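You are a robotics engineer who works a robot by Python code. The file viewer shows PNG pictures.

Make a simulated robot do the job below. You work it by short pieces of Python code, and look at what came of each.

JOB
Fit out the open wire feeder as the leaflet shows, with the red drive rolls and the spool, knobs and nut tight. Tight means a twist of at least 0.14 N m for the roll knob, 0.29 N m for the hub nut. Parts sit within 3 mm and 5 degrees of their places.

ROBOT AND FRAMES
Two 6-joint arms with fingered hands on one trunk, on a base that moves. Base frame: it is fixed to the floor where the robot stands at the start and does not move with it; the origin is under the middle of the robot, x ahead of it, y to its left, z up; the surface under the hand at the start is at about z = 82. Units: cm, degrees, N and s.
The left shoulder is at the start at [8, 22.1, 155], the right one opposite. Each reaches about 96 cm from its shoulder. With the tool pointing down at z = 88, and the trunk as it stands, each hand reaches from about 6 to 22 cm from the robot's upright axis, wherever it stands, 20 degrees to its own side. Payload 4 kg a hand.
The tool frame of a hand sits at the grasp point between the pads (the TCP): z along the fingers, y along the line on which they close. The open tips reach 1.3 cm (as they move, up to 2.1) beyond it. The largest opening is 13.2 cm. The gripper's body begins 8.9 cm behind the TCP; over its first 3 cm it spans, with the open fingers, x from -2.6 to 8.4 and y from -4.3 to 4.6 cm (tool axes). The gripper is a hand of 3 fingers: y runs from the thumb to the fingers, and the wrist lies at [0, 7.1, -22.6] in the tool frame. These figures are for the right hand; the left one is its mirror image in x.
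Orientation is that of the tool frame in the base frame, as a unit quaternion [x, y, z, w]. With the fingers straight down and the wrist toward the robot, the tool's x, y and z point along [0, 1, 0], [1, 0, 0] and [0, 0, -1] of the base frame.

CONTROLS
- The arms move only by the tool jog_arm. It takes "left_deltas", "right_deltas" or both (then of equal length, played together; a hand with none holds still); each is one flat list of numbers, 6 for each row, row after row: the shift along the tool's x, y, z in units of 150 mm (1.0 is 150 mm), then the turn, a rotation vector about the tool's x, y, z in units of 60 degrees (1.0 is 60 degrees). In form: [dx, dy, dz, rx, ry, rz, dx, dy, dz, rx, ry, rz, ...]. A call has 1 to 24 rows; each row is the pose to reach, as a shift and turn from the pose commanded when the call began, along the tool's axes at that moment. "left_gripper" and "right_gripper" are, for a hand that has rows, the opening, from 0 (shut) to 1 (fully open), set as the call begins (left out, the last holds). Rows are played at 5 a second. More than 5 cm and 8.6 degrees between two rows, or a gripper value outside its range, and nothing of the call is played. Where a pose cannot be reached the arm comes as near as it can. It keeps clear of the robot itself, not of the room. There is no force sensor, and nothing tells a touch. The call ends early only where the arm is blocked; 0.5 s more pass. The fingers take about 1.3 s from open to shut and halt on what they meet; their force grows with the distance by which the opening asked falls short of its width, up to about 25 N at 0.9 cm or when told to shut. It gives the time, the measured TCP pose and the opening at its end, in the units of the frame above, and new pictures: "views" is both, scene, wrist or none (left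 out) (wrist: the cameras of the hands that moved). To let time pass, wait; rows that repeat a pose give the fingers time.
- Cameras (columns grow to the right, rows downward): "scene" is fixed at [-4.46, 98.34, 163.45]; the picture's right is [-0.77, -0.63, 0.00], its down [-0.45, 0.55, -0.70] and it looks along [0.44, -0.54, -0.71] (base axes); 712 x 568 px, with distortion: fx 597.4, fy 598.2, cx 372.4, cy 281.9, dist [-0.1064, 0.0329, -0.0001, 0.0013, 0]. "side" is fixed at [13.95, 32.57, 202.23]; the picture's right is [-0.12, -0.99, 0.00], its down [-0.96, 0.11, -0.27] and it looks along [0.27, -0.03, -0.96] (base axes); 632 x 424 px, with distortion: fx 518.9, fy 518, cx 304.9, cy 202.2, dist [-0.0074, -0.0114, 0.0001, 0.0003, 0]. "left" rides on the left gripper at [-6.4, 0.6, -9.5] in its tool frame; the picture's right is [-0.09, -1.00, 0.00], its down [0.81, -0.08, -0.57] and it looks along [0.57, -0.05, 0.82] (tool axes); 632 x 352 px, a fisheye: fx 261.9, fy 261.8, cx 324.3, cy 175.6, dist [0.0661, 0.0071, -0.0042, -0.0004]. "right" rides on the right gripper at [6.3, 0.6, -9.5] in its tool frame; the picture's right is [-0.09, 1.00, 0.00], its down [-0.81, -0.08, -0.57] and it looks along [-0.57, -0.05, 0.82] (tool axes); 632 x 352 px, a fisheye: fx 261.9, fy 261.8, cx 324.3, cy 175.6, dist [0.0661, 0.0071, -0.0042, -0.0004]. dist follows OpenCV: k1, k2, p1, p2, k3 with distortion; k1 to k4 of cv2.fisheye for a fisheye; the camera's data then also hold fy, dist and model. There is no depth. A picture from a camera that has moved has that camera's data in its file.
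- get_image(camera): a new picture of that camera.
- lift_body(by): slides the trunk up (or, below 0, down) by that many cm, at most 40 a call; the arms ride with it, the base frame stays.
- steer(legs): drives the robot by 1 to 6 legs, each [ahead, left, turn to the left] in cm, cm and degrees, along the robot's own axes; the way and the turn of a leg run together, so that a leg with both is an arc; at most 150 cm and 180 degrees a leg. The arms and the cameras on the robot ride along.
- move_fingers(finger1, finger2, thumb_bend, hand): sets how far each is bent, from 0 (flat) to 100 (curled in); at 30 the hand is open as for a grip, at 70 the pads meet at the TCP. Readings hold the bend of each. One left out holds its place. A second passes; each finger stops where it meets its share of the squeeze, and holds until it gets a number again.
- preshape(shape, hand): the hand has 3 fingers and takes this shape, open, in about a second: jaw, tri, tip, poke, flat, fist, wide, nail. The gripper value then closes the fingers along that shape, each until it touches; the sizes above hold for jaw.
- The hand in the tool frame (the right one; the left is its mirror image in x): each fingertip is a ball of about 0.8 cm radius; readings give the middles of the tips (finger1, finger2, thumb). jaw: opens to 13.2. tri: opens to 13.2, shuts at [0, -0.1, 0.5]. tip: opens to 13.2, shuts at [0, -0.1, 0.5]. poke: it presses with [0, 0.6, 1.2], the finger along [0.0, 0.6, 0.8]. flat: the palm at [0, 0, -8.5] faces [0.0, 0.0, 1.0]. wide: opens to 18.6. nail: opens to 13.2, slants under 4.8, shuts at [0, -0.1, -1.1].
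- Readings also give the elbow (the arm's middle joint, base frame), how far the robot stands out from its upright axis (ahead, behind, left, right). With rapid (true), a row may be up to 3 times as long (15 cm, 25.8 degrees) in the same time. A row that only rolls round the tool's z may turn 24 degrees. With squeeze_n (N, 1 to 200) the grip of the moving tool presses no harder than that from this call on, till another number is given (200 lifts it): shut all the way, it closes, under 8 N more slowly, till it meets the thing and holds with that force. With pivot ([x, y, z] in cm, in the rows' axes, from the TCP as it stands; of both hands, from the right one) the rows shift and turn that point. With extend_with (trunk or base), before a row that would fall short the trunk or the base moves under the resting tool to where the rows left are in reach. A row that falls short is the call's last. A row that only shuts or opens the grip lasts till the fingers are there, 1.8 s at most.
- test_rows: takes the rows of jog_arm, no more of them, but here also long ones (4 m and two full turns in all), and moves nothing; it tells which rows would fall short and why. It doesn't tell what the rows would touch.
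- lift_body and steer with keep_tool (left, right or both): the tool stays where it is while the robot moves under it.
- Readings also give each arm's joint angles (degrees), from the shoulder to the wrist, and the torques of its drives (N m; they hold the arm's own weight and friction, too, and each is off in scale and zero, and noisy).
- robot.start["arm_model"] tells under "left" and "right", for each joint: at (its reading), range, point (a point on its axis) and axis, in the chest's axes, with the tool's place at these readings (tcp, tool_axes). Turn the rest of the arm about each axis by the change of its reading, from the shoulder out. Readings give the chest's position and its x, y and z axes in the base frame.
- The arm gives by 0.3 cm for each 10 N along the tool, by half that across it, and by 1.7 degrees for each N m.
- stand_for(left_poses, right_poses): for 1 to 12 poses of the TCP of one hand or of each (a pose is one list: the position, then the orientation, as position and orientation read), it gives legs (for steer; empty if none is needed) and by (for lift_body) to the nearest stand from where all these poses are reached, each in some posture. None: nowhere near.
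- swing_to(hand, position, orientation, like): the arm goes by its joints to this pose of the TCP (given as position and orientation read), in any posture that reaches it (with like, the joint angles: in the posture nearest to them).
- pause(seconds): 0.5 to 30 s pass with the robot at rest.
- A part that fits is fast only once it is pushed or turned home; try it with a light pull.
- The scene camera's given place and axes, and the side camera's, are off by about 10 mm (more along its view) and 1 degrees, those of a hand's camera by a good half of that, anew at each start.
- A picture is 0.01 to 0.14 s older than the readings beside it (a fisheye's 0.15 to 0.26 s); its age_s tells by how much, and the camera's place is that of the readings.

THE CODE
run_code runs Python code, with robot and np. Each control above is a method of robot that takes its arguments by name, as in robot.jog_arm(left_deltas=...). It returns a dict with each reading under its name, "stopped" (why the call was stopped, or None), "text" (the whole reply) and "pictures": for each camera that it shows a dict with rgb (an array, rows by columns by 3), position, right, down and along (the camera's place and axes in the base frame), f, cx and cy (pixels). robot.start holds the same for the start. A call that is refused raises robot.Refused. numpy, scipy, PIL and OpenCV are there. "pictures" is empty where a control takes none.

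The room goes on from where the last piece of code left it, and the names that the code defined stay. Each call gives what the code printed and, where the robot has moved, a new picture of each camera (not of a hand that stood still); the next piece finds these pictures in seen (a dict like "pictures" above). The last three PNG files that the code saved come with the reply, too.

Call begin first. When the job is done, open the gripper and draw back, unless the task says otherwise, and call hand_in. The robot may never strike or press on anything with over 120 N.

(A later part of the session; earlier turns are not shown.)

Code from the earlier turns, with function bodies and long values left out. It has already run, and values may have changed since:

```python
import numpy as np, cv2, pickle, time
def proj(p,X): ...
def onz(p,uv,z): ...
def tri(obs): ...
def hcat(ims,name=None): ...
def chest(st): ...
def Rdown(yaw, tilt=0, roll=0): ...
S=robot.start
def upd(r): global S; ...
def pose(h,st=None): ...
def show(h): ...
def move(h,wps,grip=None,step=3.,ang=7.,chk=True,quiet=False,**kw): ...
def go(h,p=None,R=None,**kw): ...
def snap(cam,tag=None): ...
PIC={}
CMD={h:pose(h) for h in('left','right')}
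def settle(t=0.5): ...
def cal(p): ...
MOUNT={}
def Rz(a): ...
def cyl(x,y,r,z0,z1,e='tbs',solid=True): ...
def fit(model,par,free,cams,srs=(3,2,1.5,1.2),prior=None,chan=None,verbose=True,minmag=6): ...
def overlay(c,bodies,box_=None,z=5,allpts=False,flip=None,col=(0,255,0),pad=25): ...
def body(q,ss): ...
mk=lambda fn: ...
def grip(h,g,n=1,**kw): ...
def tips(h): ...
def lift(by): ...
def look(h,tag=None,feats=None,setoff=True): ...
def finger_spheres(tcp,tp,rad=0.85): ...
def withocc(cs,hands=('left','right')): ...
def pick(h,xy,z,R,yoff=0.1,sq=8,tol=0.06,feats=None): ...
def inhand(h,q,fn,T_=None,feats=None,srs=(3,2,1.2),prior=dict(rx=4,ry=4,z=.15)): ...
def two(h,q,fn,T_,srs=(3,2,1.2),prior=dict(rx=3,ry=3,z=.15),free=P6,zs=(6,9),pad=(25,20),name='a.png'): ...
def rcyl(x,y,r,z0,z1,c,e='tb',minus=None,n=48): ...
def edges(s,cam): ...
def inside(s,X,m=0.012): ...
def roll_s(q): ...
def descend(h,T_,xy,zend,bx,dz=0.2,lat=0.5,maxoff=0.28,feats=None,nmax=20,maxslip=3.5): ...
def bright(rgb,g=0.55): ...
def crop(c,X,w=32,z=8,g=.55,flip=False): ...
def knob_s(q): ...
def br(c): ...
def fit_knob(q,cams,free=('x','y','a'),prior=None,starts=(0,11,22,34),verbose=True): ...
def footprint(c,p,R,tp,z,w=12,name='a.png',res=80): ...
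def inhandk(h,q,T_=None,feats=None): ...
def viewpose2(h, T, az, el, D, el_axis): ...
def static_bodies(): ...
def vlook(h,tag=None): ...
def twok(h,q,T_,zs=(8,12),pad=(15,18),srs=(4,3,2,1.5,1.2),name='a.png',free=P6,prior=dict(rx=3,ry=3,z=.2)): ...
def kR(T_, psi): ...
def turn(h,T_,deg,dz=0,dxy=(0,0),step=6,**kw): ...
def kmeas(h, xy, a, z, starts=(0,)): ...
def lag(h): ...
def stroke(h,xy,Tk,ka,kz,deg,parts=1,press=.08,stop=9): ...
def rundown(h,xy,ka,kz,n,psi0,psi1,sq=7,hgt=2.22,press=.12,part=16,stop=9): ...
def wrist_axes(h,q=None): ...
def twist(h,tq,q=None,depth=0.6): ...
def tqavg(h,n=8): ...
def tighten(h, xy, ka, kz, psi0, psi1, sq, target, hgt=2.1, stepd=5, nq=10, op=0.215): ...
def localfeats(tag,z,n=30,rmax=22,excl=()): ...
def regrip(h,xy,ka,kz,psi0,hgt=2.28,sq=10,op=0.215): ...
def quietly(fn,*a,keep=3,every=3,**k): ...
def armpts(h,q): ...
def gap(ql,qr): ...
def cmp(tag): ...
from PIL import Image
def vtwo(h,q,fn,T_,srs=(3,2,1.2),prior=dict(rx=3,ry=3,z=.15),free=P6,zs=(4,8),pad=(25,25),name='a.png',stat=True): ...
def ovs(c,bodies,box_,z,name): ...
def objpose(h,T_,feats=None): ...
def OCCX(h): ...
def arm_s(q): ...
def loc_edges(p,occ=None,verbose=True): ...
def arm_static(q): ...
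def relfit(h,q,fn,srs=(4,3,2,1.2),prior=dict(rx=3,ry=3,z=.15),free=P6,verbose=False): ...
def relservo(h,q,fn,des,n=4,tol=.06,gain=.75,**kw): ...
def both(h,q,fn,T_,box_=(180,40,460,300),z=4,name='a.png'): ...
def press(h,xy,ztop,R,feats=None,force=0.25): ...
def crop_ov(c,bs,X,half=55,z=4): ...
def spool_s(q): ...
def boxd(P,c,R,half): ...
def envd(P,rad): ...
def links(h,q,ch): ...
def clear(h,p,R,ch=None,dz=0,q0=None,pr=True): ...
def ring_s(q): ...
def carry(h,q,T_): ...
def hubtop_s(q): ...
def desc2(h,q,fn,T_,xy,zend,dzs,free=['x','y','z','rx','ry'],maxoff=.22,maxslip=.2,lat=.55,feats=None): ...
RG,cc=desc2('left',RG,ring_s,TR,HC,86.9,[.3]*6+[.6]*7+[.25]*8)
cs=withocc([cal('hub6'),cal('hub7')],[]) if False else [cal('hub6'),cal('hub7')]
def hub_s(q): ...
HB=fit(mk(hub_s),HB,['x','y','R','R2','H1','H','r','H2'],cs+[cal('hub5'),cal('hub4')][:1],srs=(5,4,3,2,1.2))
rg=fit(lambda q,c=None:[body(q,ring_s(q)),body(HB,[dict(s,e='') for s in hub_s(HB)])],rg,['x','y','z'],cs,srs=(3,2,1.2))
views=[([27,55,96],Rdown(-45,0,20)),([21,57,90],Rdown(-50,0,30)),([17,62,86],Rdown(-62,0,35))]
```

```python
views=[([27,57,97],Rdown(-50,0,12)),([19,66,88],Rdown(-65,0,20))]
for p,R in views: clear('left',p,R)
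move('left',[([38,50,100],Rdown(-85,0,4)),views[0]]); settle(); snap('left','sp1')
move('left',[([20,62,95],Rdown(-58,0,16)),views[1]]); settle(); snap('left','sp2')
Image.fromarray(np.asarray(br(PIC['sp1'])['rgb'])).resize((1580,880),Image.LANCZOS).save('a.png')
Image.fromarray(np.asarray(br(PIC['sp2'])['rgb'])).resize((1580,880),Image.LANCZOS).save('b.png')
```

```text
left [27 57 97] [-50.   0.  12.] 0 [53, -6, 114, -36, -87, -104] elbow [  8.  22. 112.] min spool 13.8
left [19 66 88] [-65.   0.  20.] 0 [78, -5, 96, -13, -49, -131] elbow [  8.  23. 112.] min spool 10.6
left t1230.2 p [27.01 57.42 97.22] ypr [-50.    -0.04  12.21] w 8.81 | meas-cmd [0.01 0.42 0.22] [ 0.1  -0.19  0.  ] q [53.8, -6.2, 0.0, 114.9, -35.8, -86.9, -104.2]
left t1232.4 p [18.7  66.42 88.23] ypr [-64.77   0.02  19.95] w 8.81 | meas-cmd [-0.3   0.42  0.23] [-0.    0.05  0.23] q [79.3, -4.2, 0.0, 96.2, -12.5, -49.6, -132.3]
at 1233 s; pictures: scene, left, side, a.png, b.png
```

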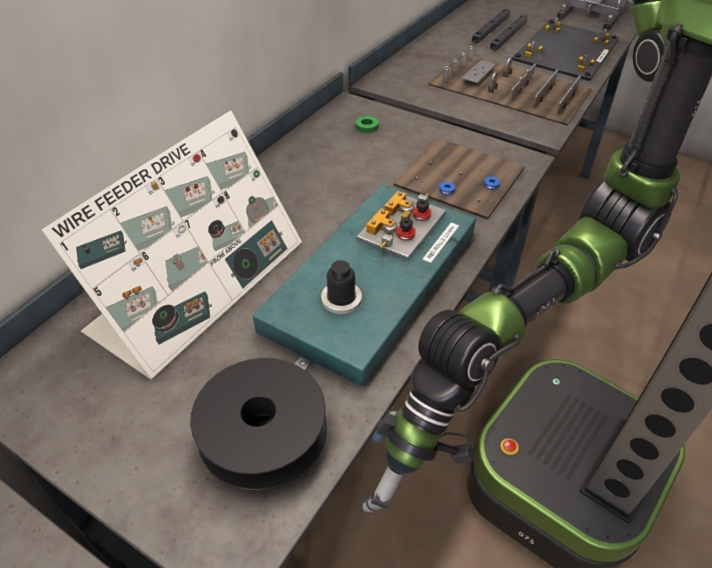

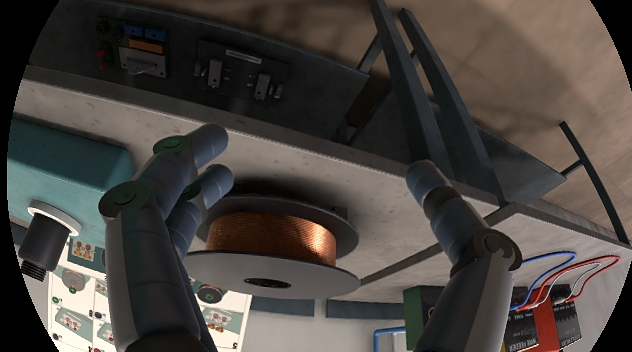

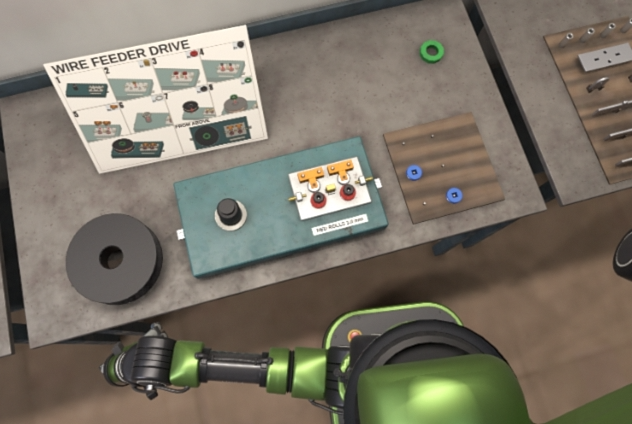

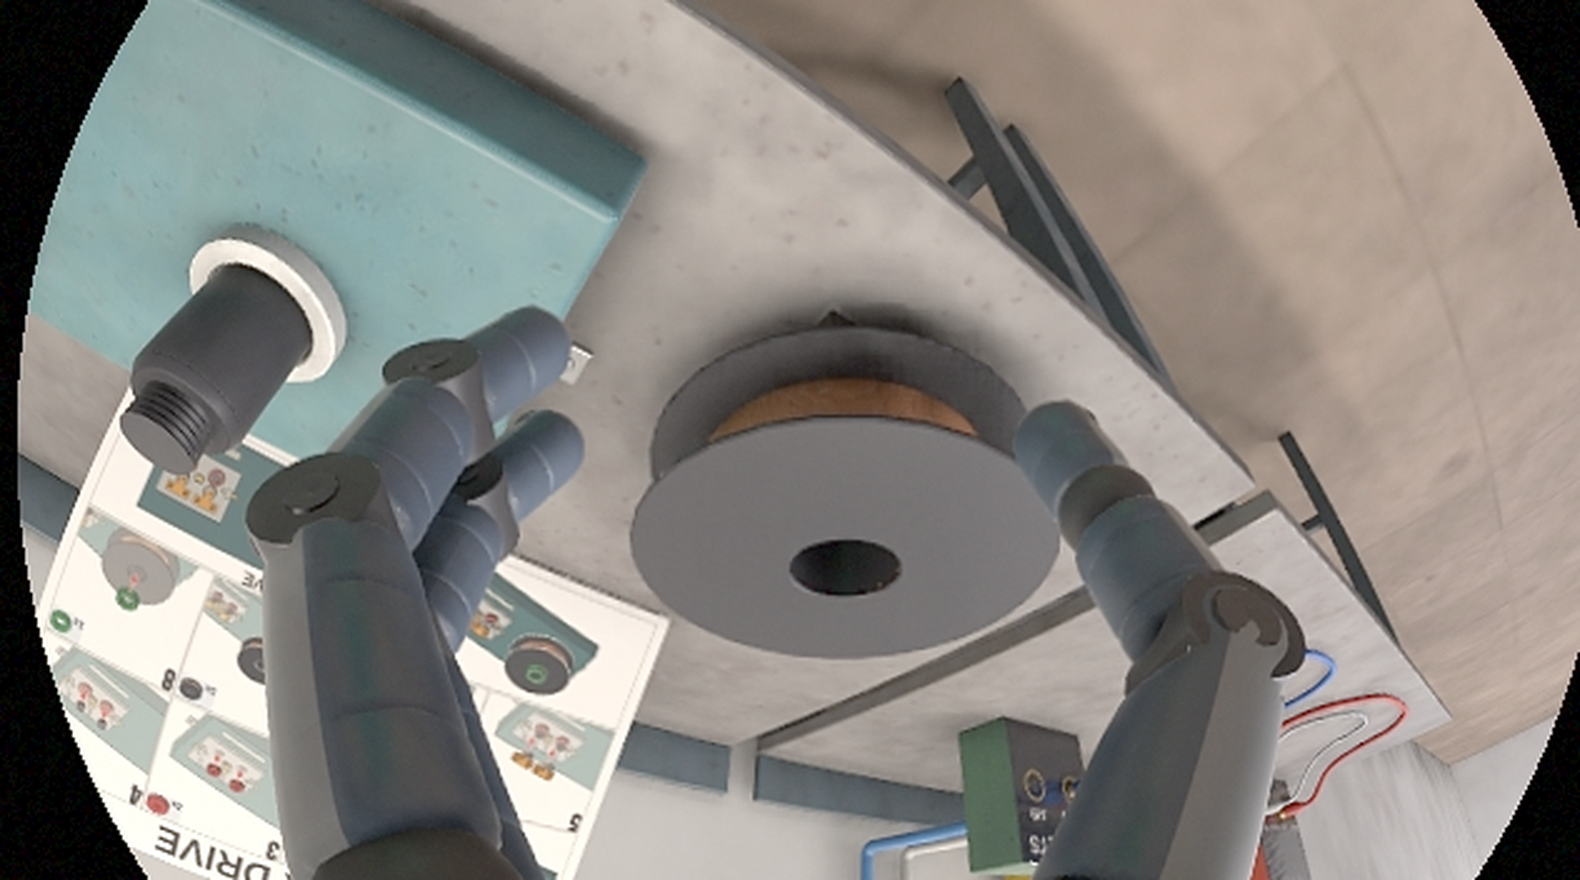

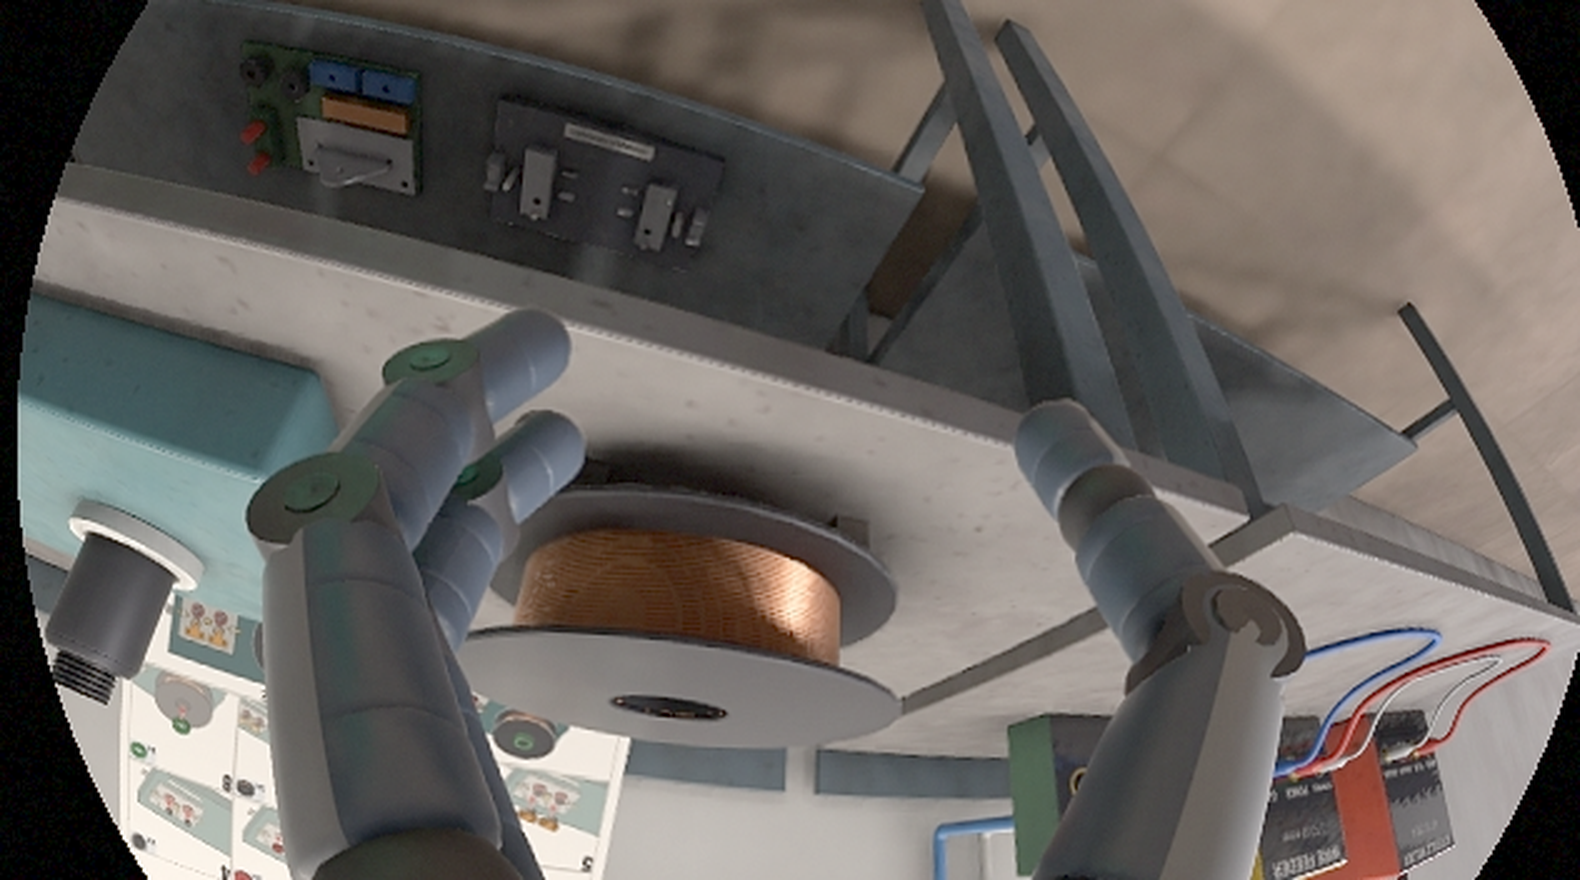

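```python
def spool_s(q):
    ss=[cyl(0,0,q['R'],0,q['t'],'tb'),cyl(0,0,q['Rw'],q['t'],q['H']-q['t'],'bs'),cyl(0,0,q['R'],q['H']-q['t'],q['H'],'tb'),cyl(0,0,q['rb'],0,q['H'],'t',False)]
    for s in ss: s['n']=72
    return ss
def occd(t,h='left'):
    c=dict(cal(t)); p=PIC[t]; c['occ']=finger_spheres(p['tcp'],p.get('tips',S[h+'_fingertips']),1.0); return c
cs=[occd('sp1'),occd('sp2'),cal('hubL1'),cal('hubL2'),cal('hub7')]
SP=dict(x=37.96,y=71.1,z=83.75,a=0,R=9.95,t=.3,Rw=7.3,H=5.5,rb=2.63)
SP=fit(mk(spool_s),SP,['x','y','z','Rw'],cs,srs=(5,4,3,2))
SP=fit(mk(spool_s),SP,['x','y','R','H','rb','z','Rw','t'],cs,srs=(2,1.5,1.2))
hcat([overlay(br(cs[1]),mk(spool_s)(SP),box_=(180,170,380,310),z=7,flip=True)],'a.png')
hcat([overlay(br(cs[0]),mk(spool_s)(SP),box_=(240,110,440,280),z=6,flip=True)],'b.png')
c1,c2=cs[0],cs[1]
print('leg feet',onz(c1,np.array([[952,90],[1008,130]])/2.5,0),onz(c2,np.array([[1005,30]])/2.5,0))
print('table corner',tri([(c1,np.array([1255,485])/2.5),(c2,np.array([1250,515])/2.5)]))
print('batten',tri([(c1,np.array([833,310])/2.5),(c2,np.array([607,463])/2.5)]),onz(c2,np.array([[835,516],[868,522]])/2.5,81.95))
for z in(15,20,25,30): print('shelf',z,onz(c2,np.array([[922,187],[600,90]])/2.5,z))
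```

```text
fit n 1039 med 0.36 x=37.972(0.005) y=71.044(0.006) z=83.771(0.006) Rw=7.245(0.011)
fit n 975 med 0.30 x=37.961(0.005) y=71.016(0.007) R=9.946(0.006) H=5.408(0.022) rb=2.608(0.007) z=83.878(0.019) Rw=7.194(0.017) t=0.150(0.014)
leg feet [[28.24 88.28  0.  ]
 [25.29 99.8   0.  ]] [[25.52 99.75  0.  ]]
table corner (array([20.94, 93.03, 81.17]), array([0.36, 0.49]))
batten (array([32.94, 64.98, 80.85]), array([4.43, 5.07])) [[30.32 74.59 81.95]
 [30.   76.04 81.95]]
shelf 15 [[47.33 99.2  15.  ]
 [55.96 54.44 15.  ]]
shelf 20 [[45.   96.87 20.  ]
 [53.09 54.91 20.  ]]
shelf 25 [[42.66 94.54 25.  ]
 [50.21 55.37 25.  ]]
shelf 30 [[40.32 92.21 30.  ]
 [47.34 55.84 30.  ]]
at 1233 s; pictures: a.png, b.png
```

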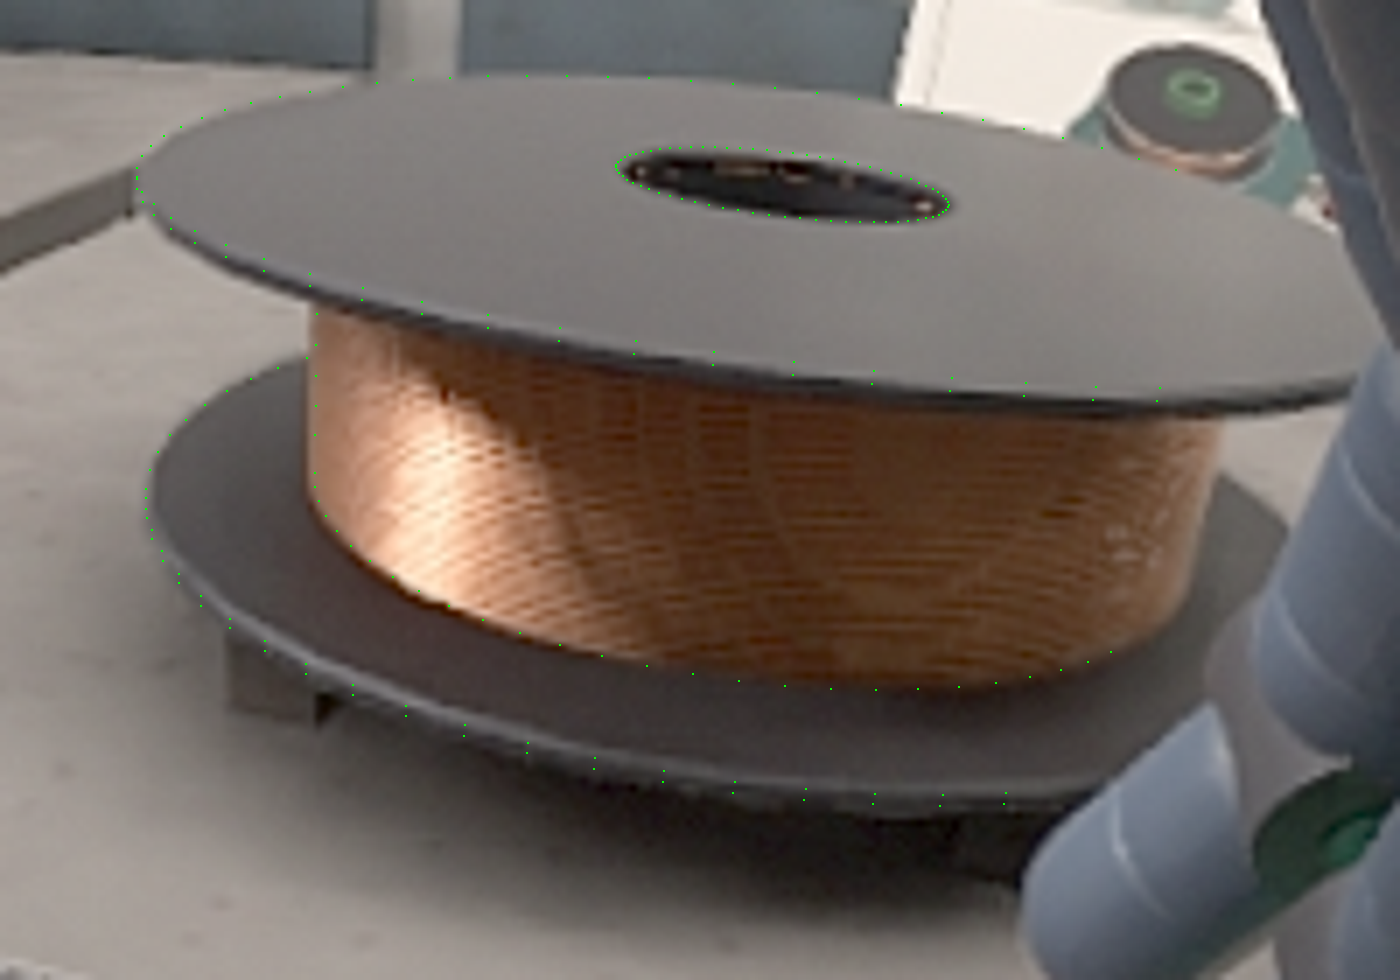

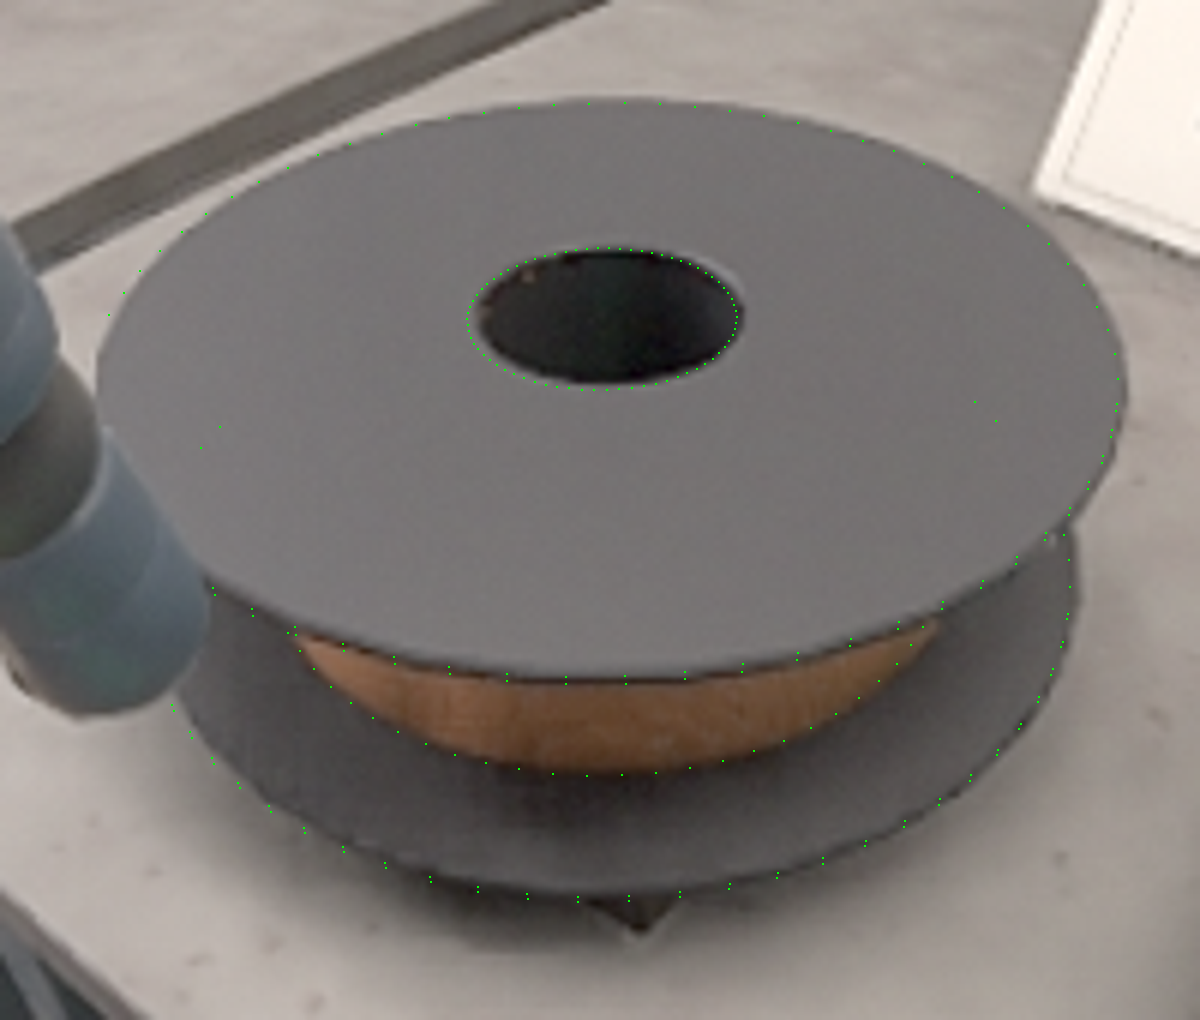

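```python
SP.update(x=37.96,y=71.03,z=83.76,R=9.97,t=.28,H=5.5,Rw=7.2,rb=2.61)
print(Rdown(-90,45,0))
HC=np.array([44.955,44.245]); SC=np.array([37.96,71.03])
RNG=np.array(robot.start['arm_model']['left']['range'])
def hpose(h,C,ztop,al,beta,r=7.6,dz=0):
    psi=al+180 if h=='left' else al
    psi=(psi+180)%360-180; d=np.array([np.cos(np.radians(psi)),np.sin(np.radians(psi)),0])
    return np.r_[C,ztop+dz]-d*r,Rdown(psi,beta,0)
def margin(h,q):
    rg=np.array(robot.start['arm_model'][h]['range']); i=[0,1,3,4,5,6]
    return np.minimum(q-rg[:,0],rg[:,1]-q)[i].min()
ch0=chest(S)
def evalstand(bx,by,yaw,zc,al,beta,pr=False):
    ch=(np.array([bx,by,zc]),Rz(yaw)); m=[];e=[];sg=[]
    for h in('left','right'):
        for C,zt in((SC,89.26),(SC,102),(HC,102),(HC,93.4)):
            p,R=hpose(h,C,zt,al,beta); r=clear(h,p,R,ch=ch,pr=pr)
            if r is None: return None
            m.append(margin(h,r[0])); sg.append(abs(r[0][5]))
    return min(m),min(sg)
import time; t0=time.time()
print(evalstand(-5,57,0,145,75,45,True),time.time()-t0)
```

```text
[[ 1.    0.   -0.  ]
 [ 0.   -0.71  0.71]
 [ 0.   -0.71 -0.71]]
left [39.9 78.4 89.3] [-105.   45.    0.] 0 [-33, 1, 82, -83, -107, -82] elbow [  6.  77. 108.] min spool 2.4
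left [ 39.9  78.4 102. ] [-105.   45.    0.] 0 [-33, 1, 104, -90, -109, -104] elbow [  6.  77. 108.] min spool 15.2
left [ 46.9  51.6 102. ] [-105.   45.    0.] 0 unreachable
None 0.48439836502075195
at 1233 s; pictures: none, as the robot has not moved
```

```python
def hpose(h,C,ztop,al,beta,r=7.6,dz=0):
    psi=al+180 if h=='left' else al
    psi=(psi+180)%360-180; d=np.array([np.cos(np.radians(psi)),np.sin(np.radians(psi)),0])
    return np.r_[C,ztop+dz]-d*r,Rdown(psi,-beta,0)
print(hpose('left',SC,89.26,90,45))
print(evalstand(-5,57,0,150,75,45,True))
print(evalstand(-5,57,0,156,75,40,True))
```

```text
(array([37.96, 78.63, 89.26]), array([[ 1.  ,  0.  ,  0.  ],
       [ 0.  , -0.71, -0.71],
       [ 0.  ,  0.71, -0.71]]))
left [39.9 78.4 89.3] [-105.  -45.    0.] 0 [14, 5, 86, 4, -94, -119] elbow [  9.  81. 113.] min spool 3.2
left [ 39.9  78.4 102. ] [-105.  -45.    0.] 0 [14, 7, 105, 5, -115, -117] elbow [ 11.  81. 113.] min spool 15.5
left [ 46.9  51.6 102. ] [-105.  -45.    0.] 0 [-20, 20, 87, 5, -107, -84] elbow [ 18.  74. 116.] min hub 13.5
left [46.9 51.6 93.4] [-105.  -45.    0.] 0 [-20, 19, 75, 5, -93, -85] elbow [ 17.  74. 116.] min spool 7.3
right [36.  63.7 89.3] [ 75. -45.  -0.] 0 [-31, -4, 96, 4, -89, -44] elbow [  4.  36. 112.] min spool 3.3
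right [ 36.   63.7 102. ] [ 75. -45.  -0.] 0 [-31, -1, 115, 4, -110, -43] elbow [  5.  36. 112.] min hub 14.7
right [ 43.   36.9 102. ] [ 75. -45.  -0.] 0 [13, 3, 110, 5, -113, -86] elbow [  8.  34. 113.] min parts 12.5
right [43.  36.9 93.4] [ 75. -45.  -0.] 0 [13, 1, 98, 5, -99, -87] elbow [  7.  34. 113.] min parts 3.9
(np.float64(0.11544455361531902), np.float64(89.14518408935025))
left [39.9 78.4 89.3] [-105.  -40.   -0.] 0 [12, 5, 78, 0, -83, -117] elbow [  9.  80. 119.] min spool 3.5
left [ 39.9  78.4 102. ] [-105.  -40.   -0.] 0 [12, 4, 100, 0, -104, -117] elbow [  9.  80. 119.] min spool 16.0
left [ 46.9  51.6 102. ] [-105.  -40.   -0.] 0 [-22, 19, 80, 0, -99, -83] elbow [ 17.  73. 122.] min hub 13.6
left [46.9 51.6 93.4] [-105.  -40.   -0.] 0 [-22, 20, 64, 0, -84, -83] elbow [ 18.  73. 122.] min hub 7.8
right [36.  63.7 89.3] [ 75. -40.   0.] 0 [-33, -1, 84, 0, -84, -42] elbow [  5.  37. 119.] min spool 3.6
right [ 36.   63.7 102. ] [ 75. -40.   0.] 0 [-33, -1, 106, 0, -105, -42] elbow [  5.  37. 118.] min hub 15.4
right [ 43.   36.9 102. ] [ 75. -40.   0.] 0 [10, 1, 103, 0, -105, -85] elbow [  7.  34. 119.] min parts 13.1
right [43.  36.9 93.4] [ 75. -40.   0.] 0 [10, 1, 89, 0, -91, -85] elbow [  7.  34. 119.] min parts 4.5
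(np.float64(9.722843778721838), np.float64(82.93387698080572))
at 1233 s; pictures: none, as the robot has not moved
```

```python
move('left',[([20,62,98],Rdown(-62,-10,10))])
lift(5)
def scara(h,W,psi,beta=40):
    R=Rdown(psi,-beta,0); return np.array(W,float)-R@[0,7.1,-22.6],R
W=[28,58,124]
move('left',[scara('left',W,-60)]+[scara('left',W,a) for a in(-30,0,30,60)]); settle(); a=snap('left','floor1')
move('left',[scara('left',W,a) for a in(90,120)]); settle(); b=snap('left','floor2')
Image.fromarray(np.asarray(br(a)['rgb'])).resize((1264,704),Image.LANCZOS).save('a.png')
Image.fromarray(np.asarray(br(b)['rgb'])).resize((1264,704),Image.LANCZOS).save('b.png')
print(S['stands out'])
```

```text
left t1234.2 p [19.71 62.38 98.24] ypr [-61.93  -9.97   9.97] w 8.81 | meas-cmd [-0.29  0.38  0.24] [0.01 0.04 0.06] q [74.9, 0.0, 0.0, 111.7, -14.3, -83.7, -134.5]
None [0.29, -0.03, 155.01] [-80.3, 3.7]
left t1235.9 p [ 19.84  62.4  103.21] ypr [-62.16 -10.07   9.97] w 8.81 | meas-cmd [-0.16  0.4   0.21] [-0.07 -0.01 -0.17] q [74.9, -0.1, 0.0, 111.3, -14.2, -83.2, -134.4]
right t1235.9 p [ 54.82 -44.05 132.69] ypr [-125.     -0.03   44.86] w 9.99 | meas-cmd [-0.18 -0.05 -0.31] [ 0.06  0.13 -0.  ] q [32.2, 18.1, 0.0, 133.3, 38.9, -101.7, 101.7]
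left t1242.2 p [ 32.29  66.34 102.47] ypr [ 60.22 -39.87  -0.18] w 8.81 | meas-cmd [-0.25  0.47  0.35] [-0.18 -0.05  0.1 ] q [61.8, 5.7, 0.0, 101.1, 0.2, -106.9, -1.7]
left t1245.2 p [ 23.1   66.29 102.23] ypr [119.94 -40.24   0.14] w 8.81 | meas-cmd [-0.36  0.42  0.11] [0.15 0.21 0.04] q [61.7, 5.5, 0.0, 101.0, -0.1, -106.5, 58.3]
[60.1, 29.0, 71.9, 50.6]
at 1246 s; pictures: scene, right, left, side, a.png, b.png
```

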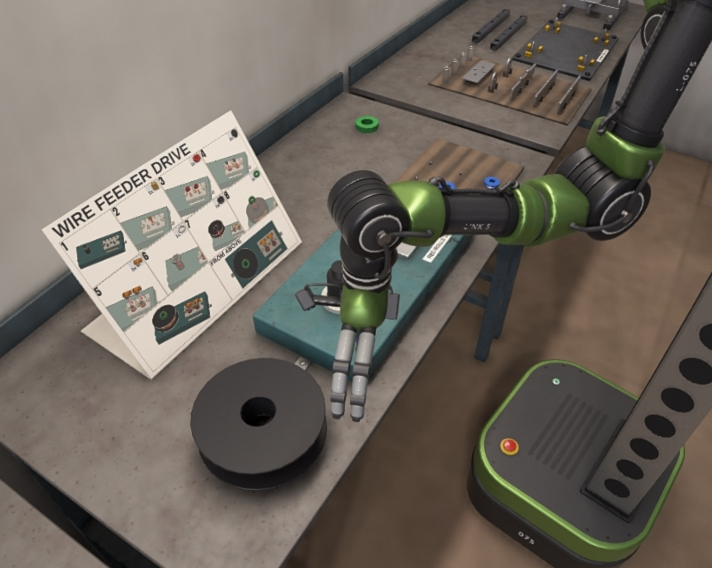

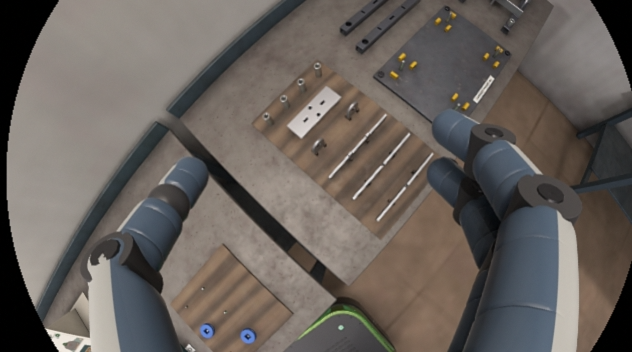

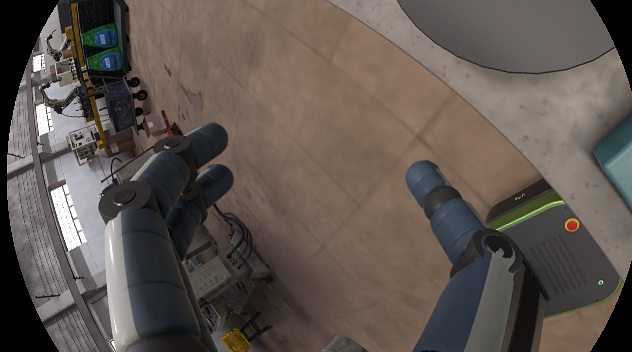

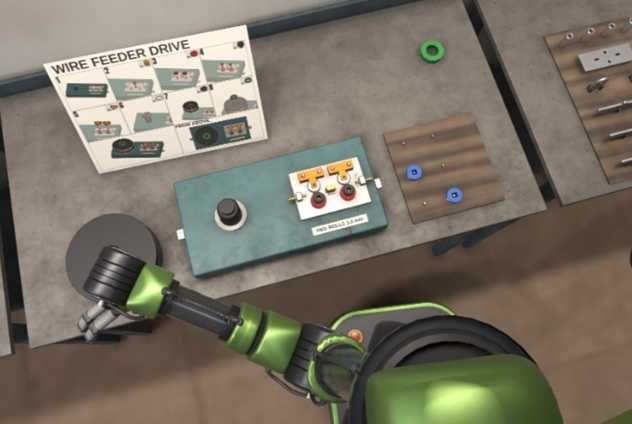

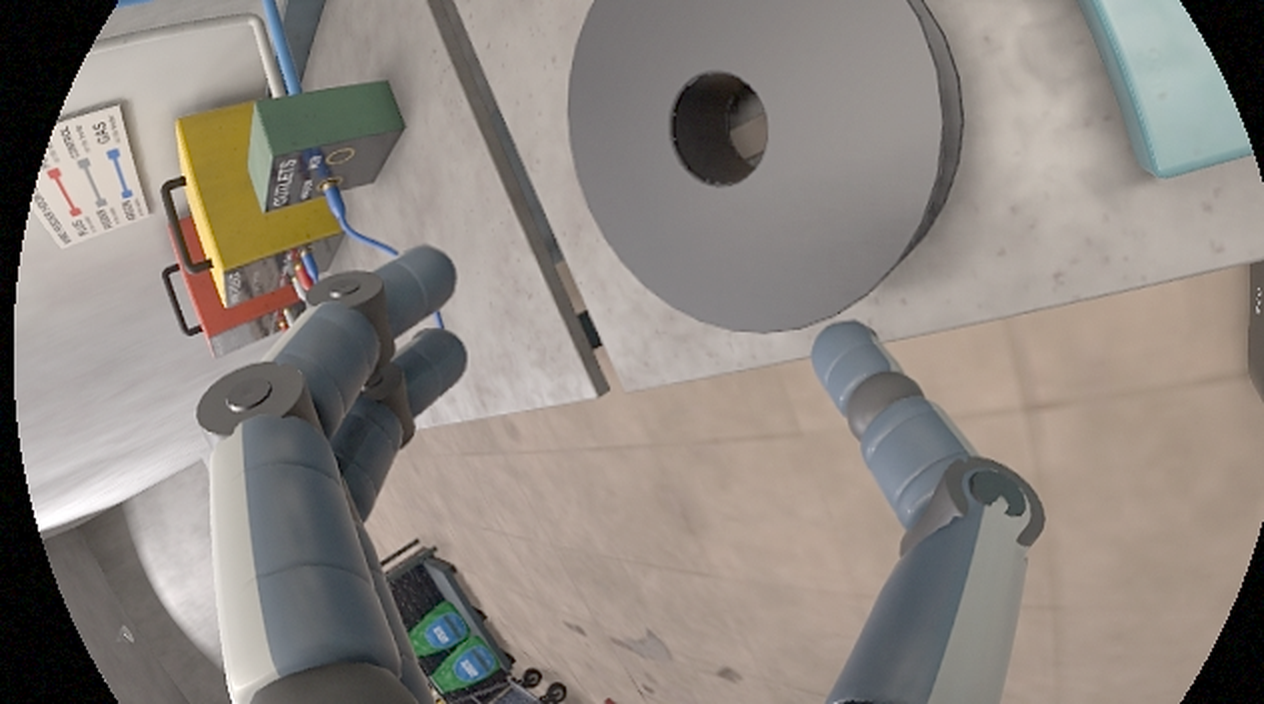

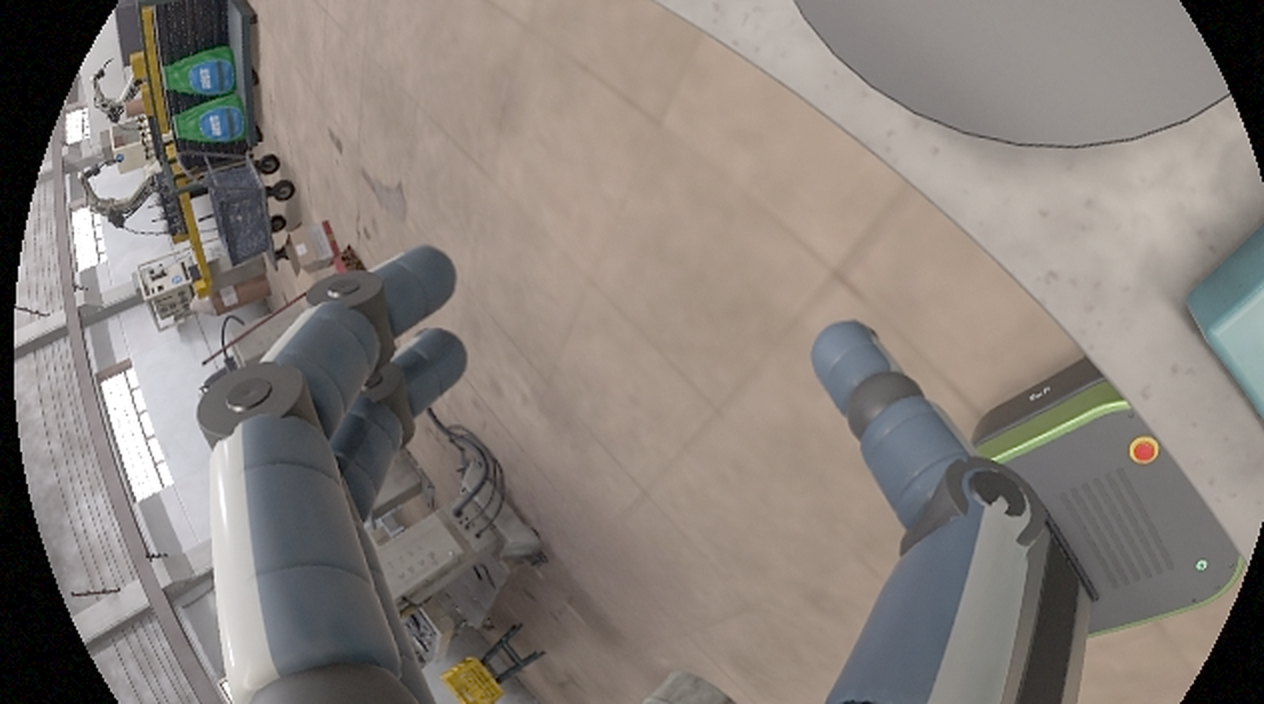

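```python
move('left',[scara('left',W,a) for a in(90,60,30,0,-30)]+[scara('left',[36,45,126],-60),scara('left',[42,26,127],-105)],grip=0.3)
WR=[44,-26,127]
move('right',[([52,-40,120],Rdown(-125,-15,22)),scara('right',[46,-30,127],-125)]+[scara('right',WR,a) for a in(-95,-65,-35,-5,25,55,75)],grip=0.3)
settle(); print(S['stands out'],S['chest position'],S['chest axes'])
```

```text
left t1254.3 p [ 39.32  17.7  105.74] ypr [-105.07  -39.97    0.1 ] w 4.02 | meas-cmd [-0.33  0.48  0.62] [ 0.01 -0.09 -0.01] q [7.5, -4.5, 0.0, 118.2, -0.1, -113.5, -112.5]
right t1264.4 p [ 46.16 -17.38 104.87] ypr [ 74.8  -39.75   0.12] w 3.92 | meas-cmd [-0.19 -0.16 -0.25] [-0.22  0.15 -0.12] q [6.4, -1.6, 0.0, 113.7, -0.3, -112.0, -81.4]
[49.1, 29.0, 30.9, 30.4] [0.33, 0.12, 155.04] [[1.0, 0.0, -0.0016], [0.0, 1.0, 0.0], [0.0016, 0.0, 1.0]]
at 1265 s; pictures: scene, right, left, side
```

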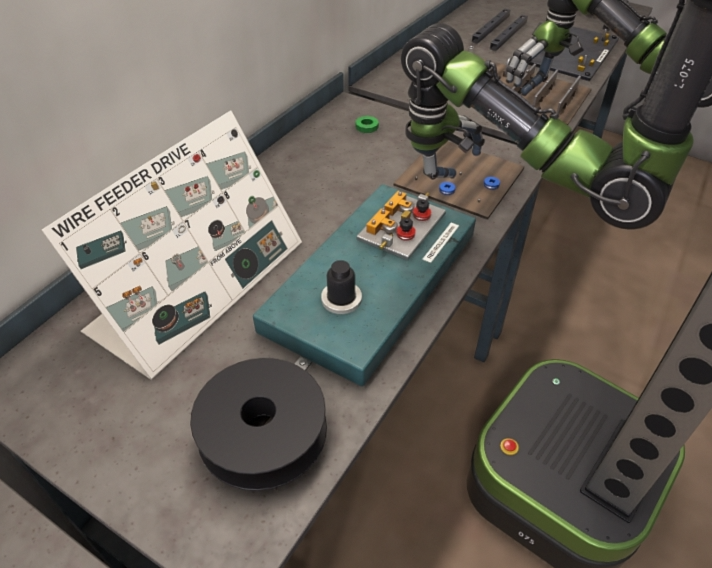

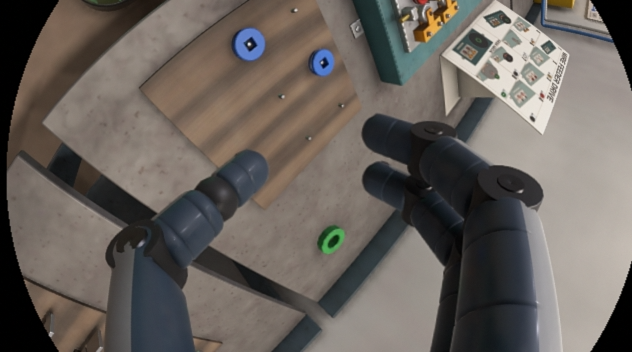

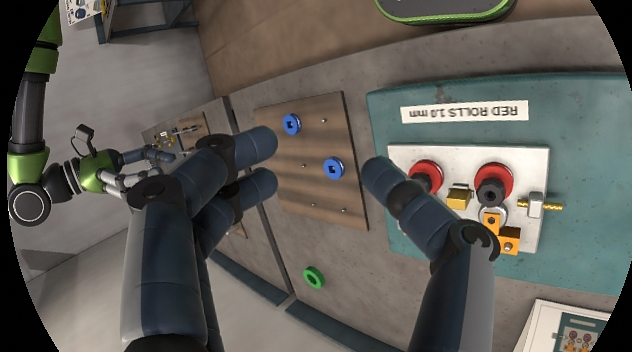

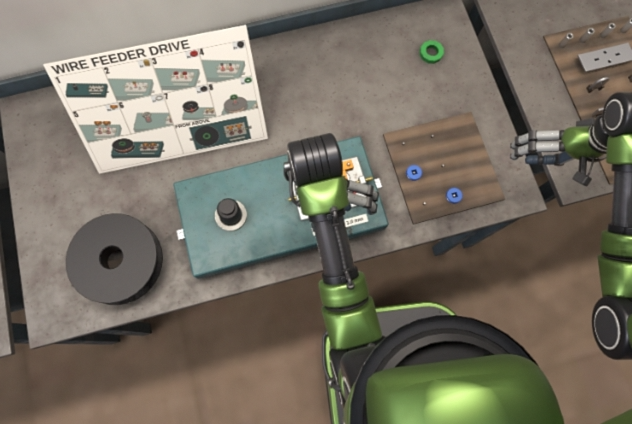

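```python
look('left',setoff=False)
def drive(legs):
    settle(); before={h:pose(h) for h in CMD}; ch=chest(S)
    r=upd(robot.steer(legs=legs)); print(r['stopped']); print(r['text'][:600]); settle(1.0); ch2=chest(S)
    yw=np.degrees(np.arctan2(ch2[1][1,0],ch2[1][0,0])-np.arctan2(ch[1][1,0],ch[1][0,0])); Q=Rz(yw)
    for h in CMD:
        CMD[h]=(ch2[0]*[1,1,0]+Q@(CMD[h][0]-ch[0]*[1,1,0]),Q@CMD[h][1]); show(h)
    print('chest',ch2[0],'yaw',np.degrees(np.arctan2(ch2[1][1,0],ch2[1][0,0])))
drive([[-6,0,0],[0,56,0]])
for h in CMD:
    try: look(h,'dr_'+h,setoff=False)
    except Exception as e: print(h,e); snap(h,'dr_'+h)
hcat([overlay(br(cal('dr_left')),mk(hub_s)(HB)+mk(spool_s)(SP),box_=(0,0,632,352),z=2,flip=False)],'a.png')
hcat([overlay(br(cal('dr_right')),mk(hub_s)(HB)+mk(spool_s)(SP)+static_bodies(),box_=(0,0,632,352),z=2,flip=False)],'b.png')
```

```text
loc n 47 med 0.09 corr [ 0.06  0.14 -0.03 -0.02 -0.05 -0.07]
  true tcp [ 39.4   17.83 105.6 ] [-105.22  -40.1     0.29] true-cmd [-0.25  0.61  0.48]
None
t: 1269.4
left_position: [33.34, 72.57, 105.64]
left_orientation: [0.932, -0.123, -0.044, 0.339]
left_gripper_width: 4.02
left_shape: jaw
left_bend: [58.0, 58.0, 58.0]
left_fingertips: [[-1.23, 2.83, 0.51], [1.19, 2.75, 0.47], [0.04, -2.93, 0.39]]
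left_joint angles: [7.5, -4.4, 0.0, 118.0, 0.1, -113.4, -112.4]
left_joint torques: [3.05, 6.61, -3.05, 7.83, -0.16, 0.11, -0.28]
left_elbow: [2.85, 77.3, 117.11]
right_position: [40.19, 37.61, 104.73]
right_orientation: [0.124, 0.931, 0.34, 0.043]
right_gripper_width: 3.92
right_shape: jaw
right_bend: [58.0, 58.0, 58.0]
right_fingertips: [[1.21, 2.8
left t1270.4 p [ 33.28  72.8  105.68] ypr [-105.07  -39.97    0.1 ] w 4.02 | meas-cmd [-0.14  0.68  0.56] [ 0.01 -0.09 -0.04] q [7.5, -4.4, 0.0, 118.0, 0.1, -113.4, -112.4]
right t1270.4 p [ 40.09  37.68 104.78] ypr [ 74.71 -40.09   0.32] w 3.92 | meas-cmd [-0.05 -0.   -0.34] [ 0.15  0.21 -0.11] q [6.5, -1.6, 0.0, 113.6, 0.0, -112.0, -81.3]
chest [ -5.89  55.   155.02] yaw 0.028647887369217372
localize: too few 0
  true tcp [ 33.25  72.97 105.76] [-105.13  -40.09    0.32] true-cmd [-0.17  0.85  0.63]
loc n 35 med 0.09 corr [-0.02  0.03 -0.04  0.03 -0.05 -0.14]
  true tcp [ 40.05  37.74 104.77] [ 74.67 -39.92   0.12] true-cmd [-0.09  0.06 -0.35]
at 1270 s; pictures: scene, right, left, side, a.png, b.png
```

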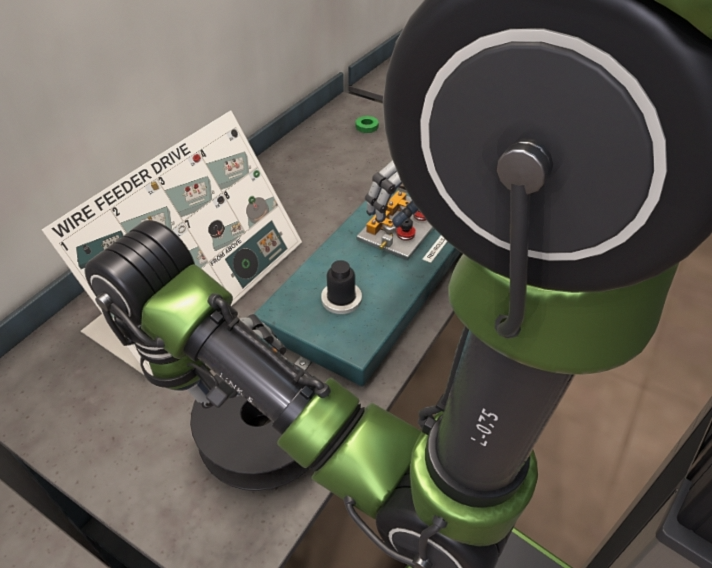

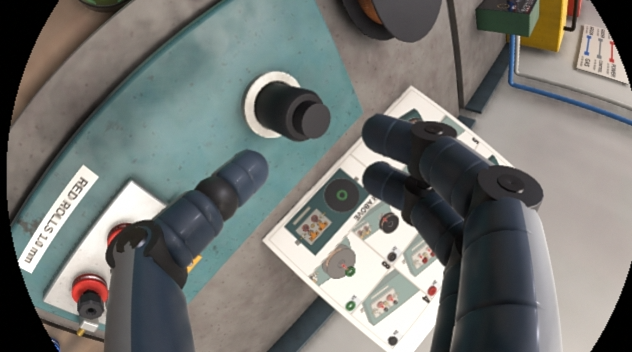

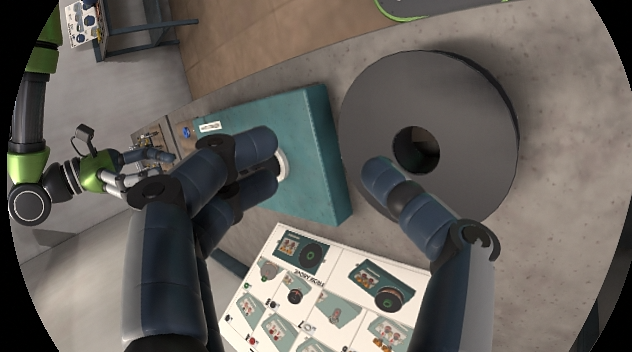

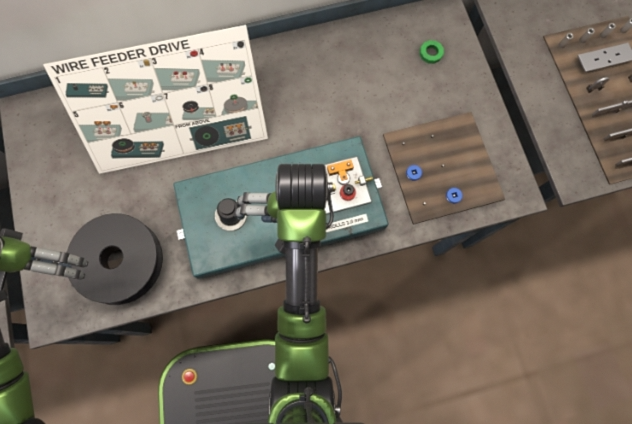

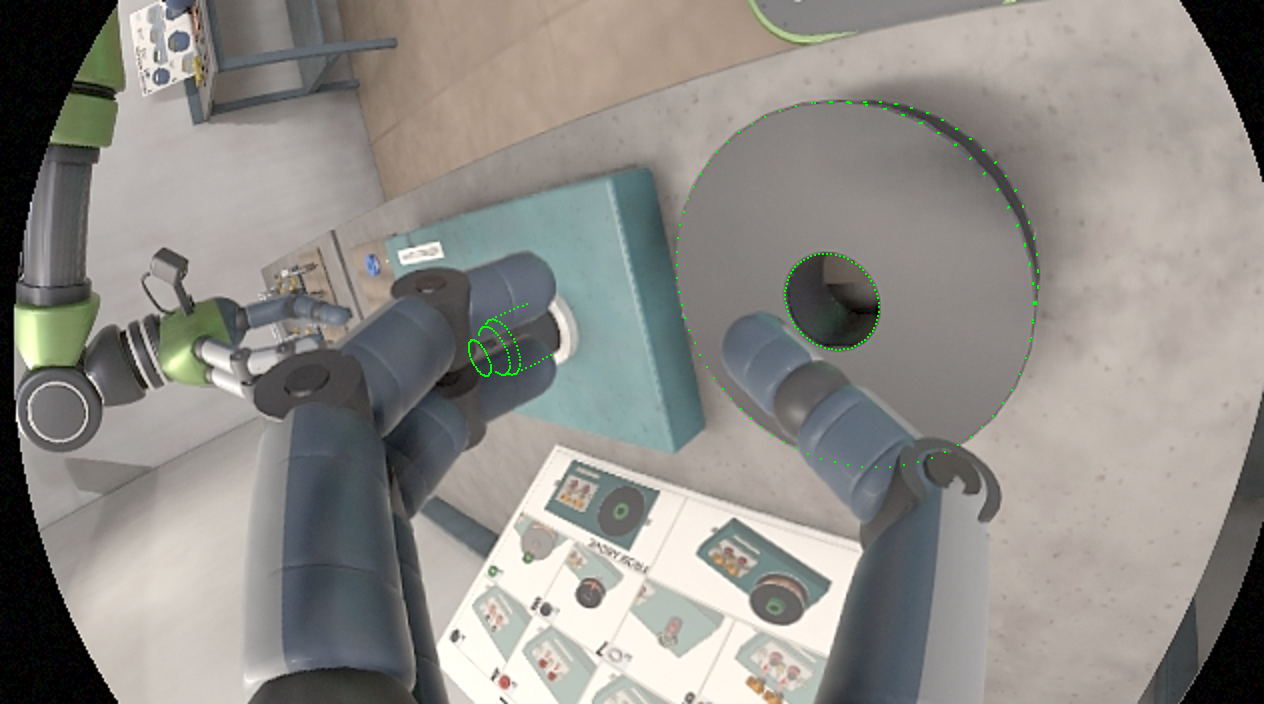

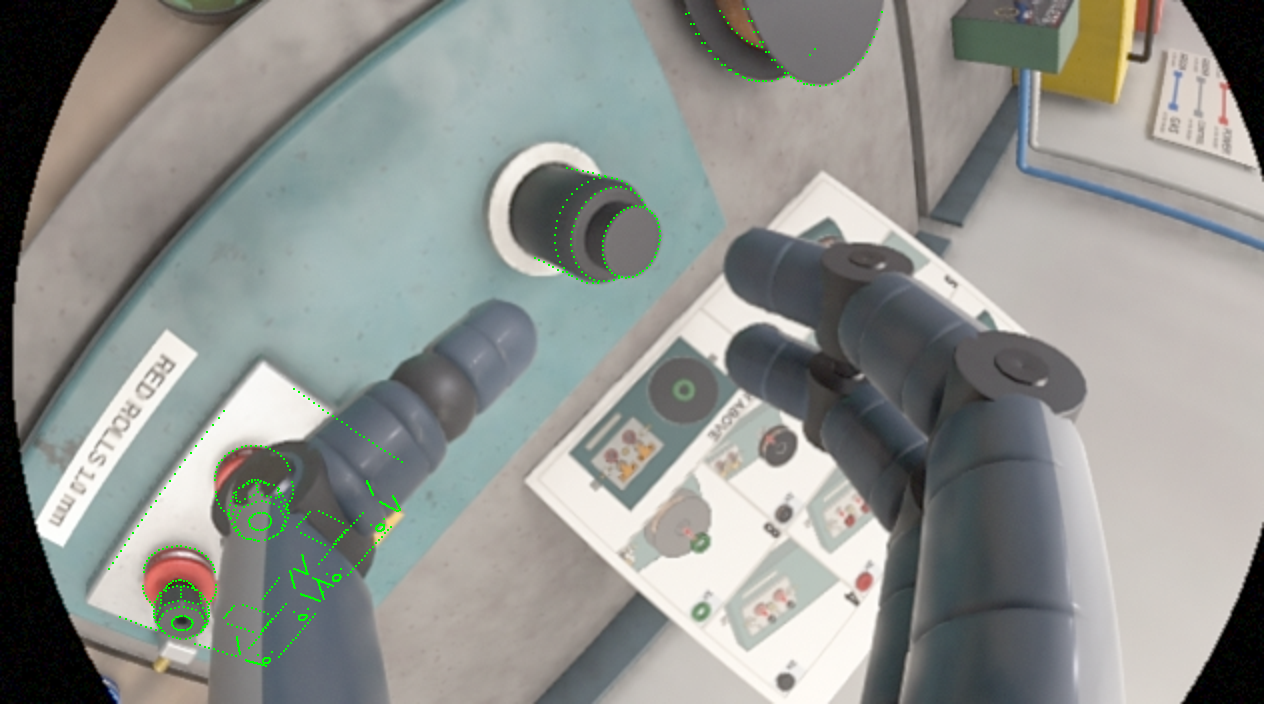

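```python
WR=np.array([33,43,127.])
cl=cal('dr_left'); 
for psi in (0,-15):
    p,R=scara('right',WR,psi); print(p,proj(cl,p),np.linalg.norm(p-cl['position']),((p-cl['position'])/np.linalg.norm(p-cl['position']))@R); r=clear('right',p,R); print(gap(np.array(S['left_joint angles']),r[0]))
print(cl['position'])
```

```text
[ 42.09  43.   105.12] [[174.48 187.19]] 40.886105714615724 [-0.92  0.13  0.38]
right [ 42.1  43.  105.1] [  0. -40.   0.] 0 [-18, -6, 118, 0, -113, 18] elbow [  2.  33. 117.] min hub 14.5
24.573103021030747
[ 41.78  40.65 105.12] [[168.95 181.69]] 42.95455385370077 [-0.81  0.29  0.5 ]
right [ 41.8  40.6 105.1] [-15. -40.   0.] 0 [-18, -6, 118, 0, -113, 33] elbow [  2.  33. 117.] min hub 14.5
25.88902298446774
[ 28.11  80.51 113.46]
at 1270 s; pictures: none, as the robot has not moved
```

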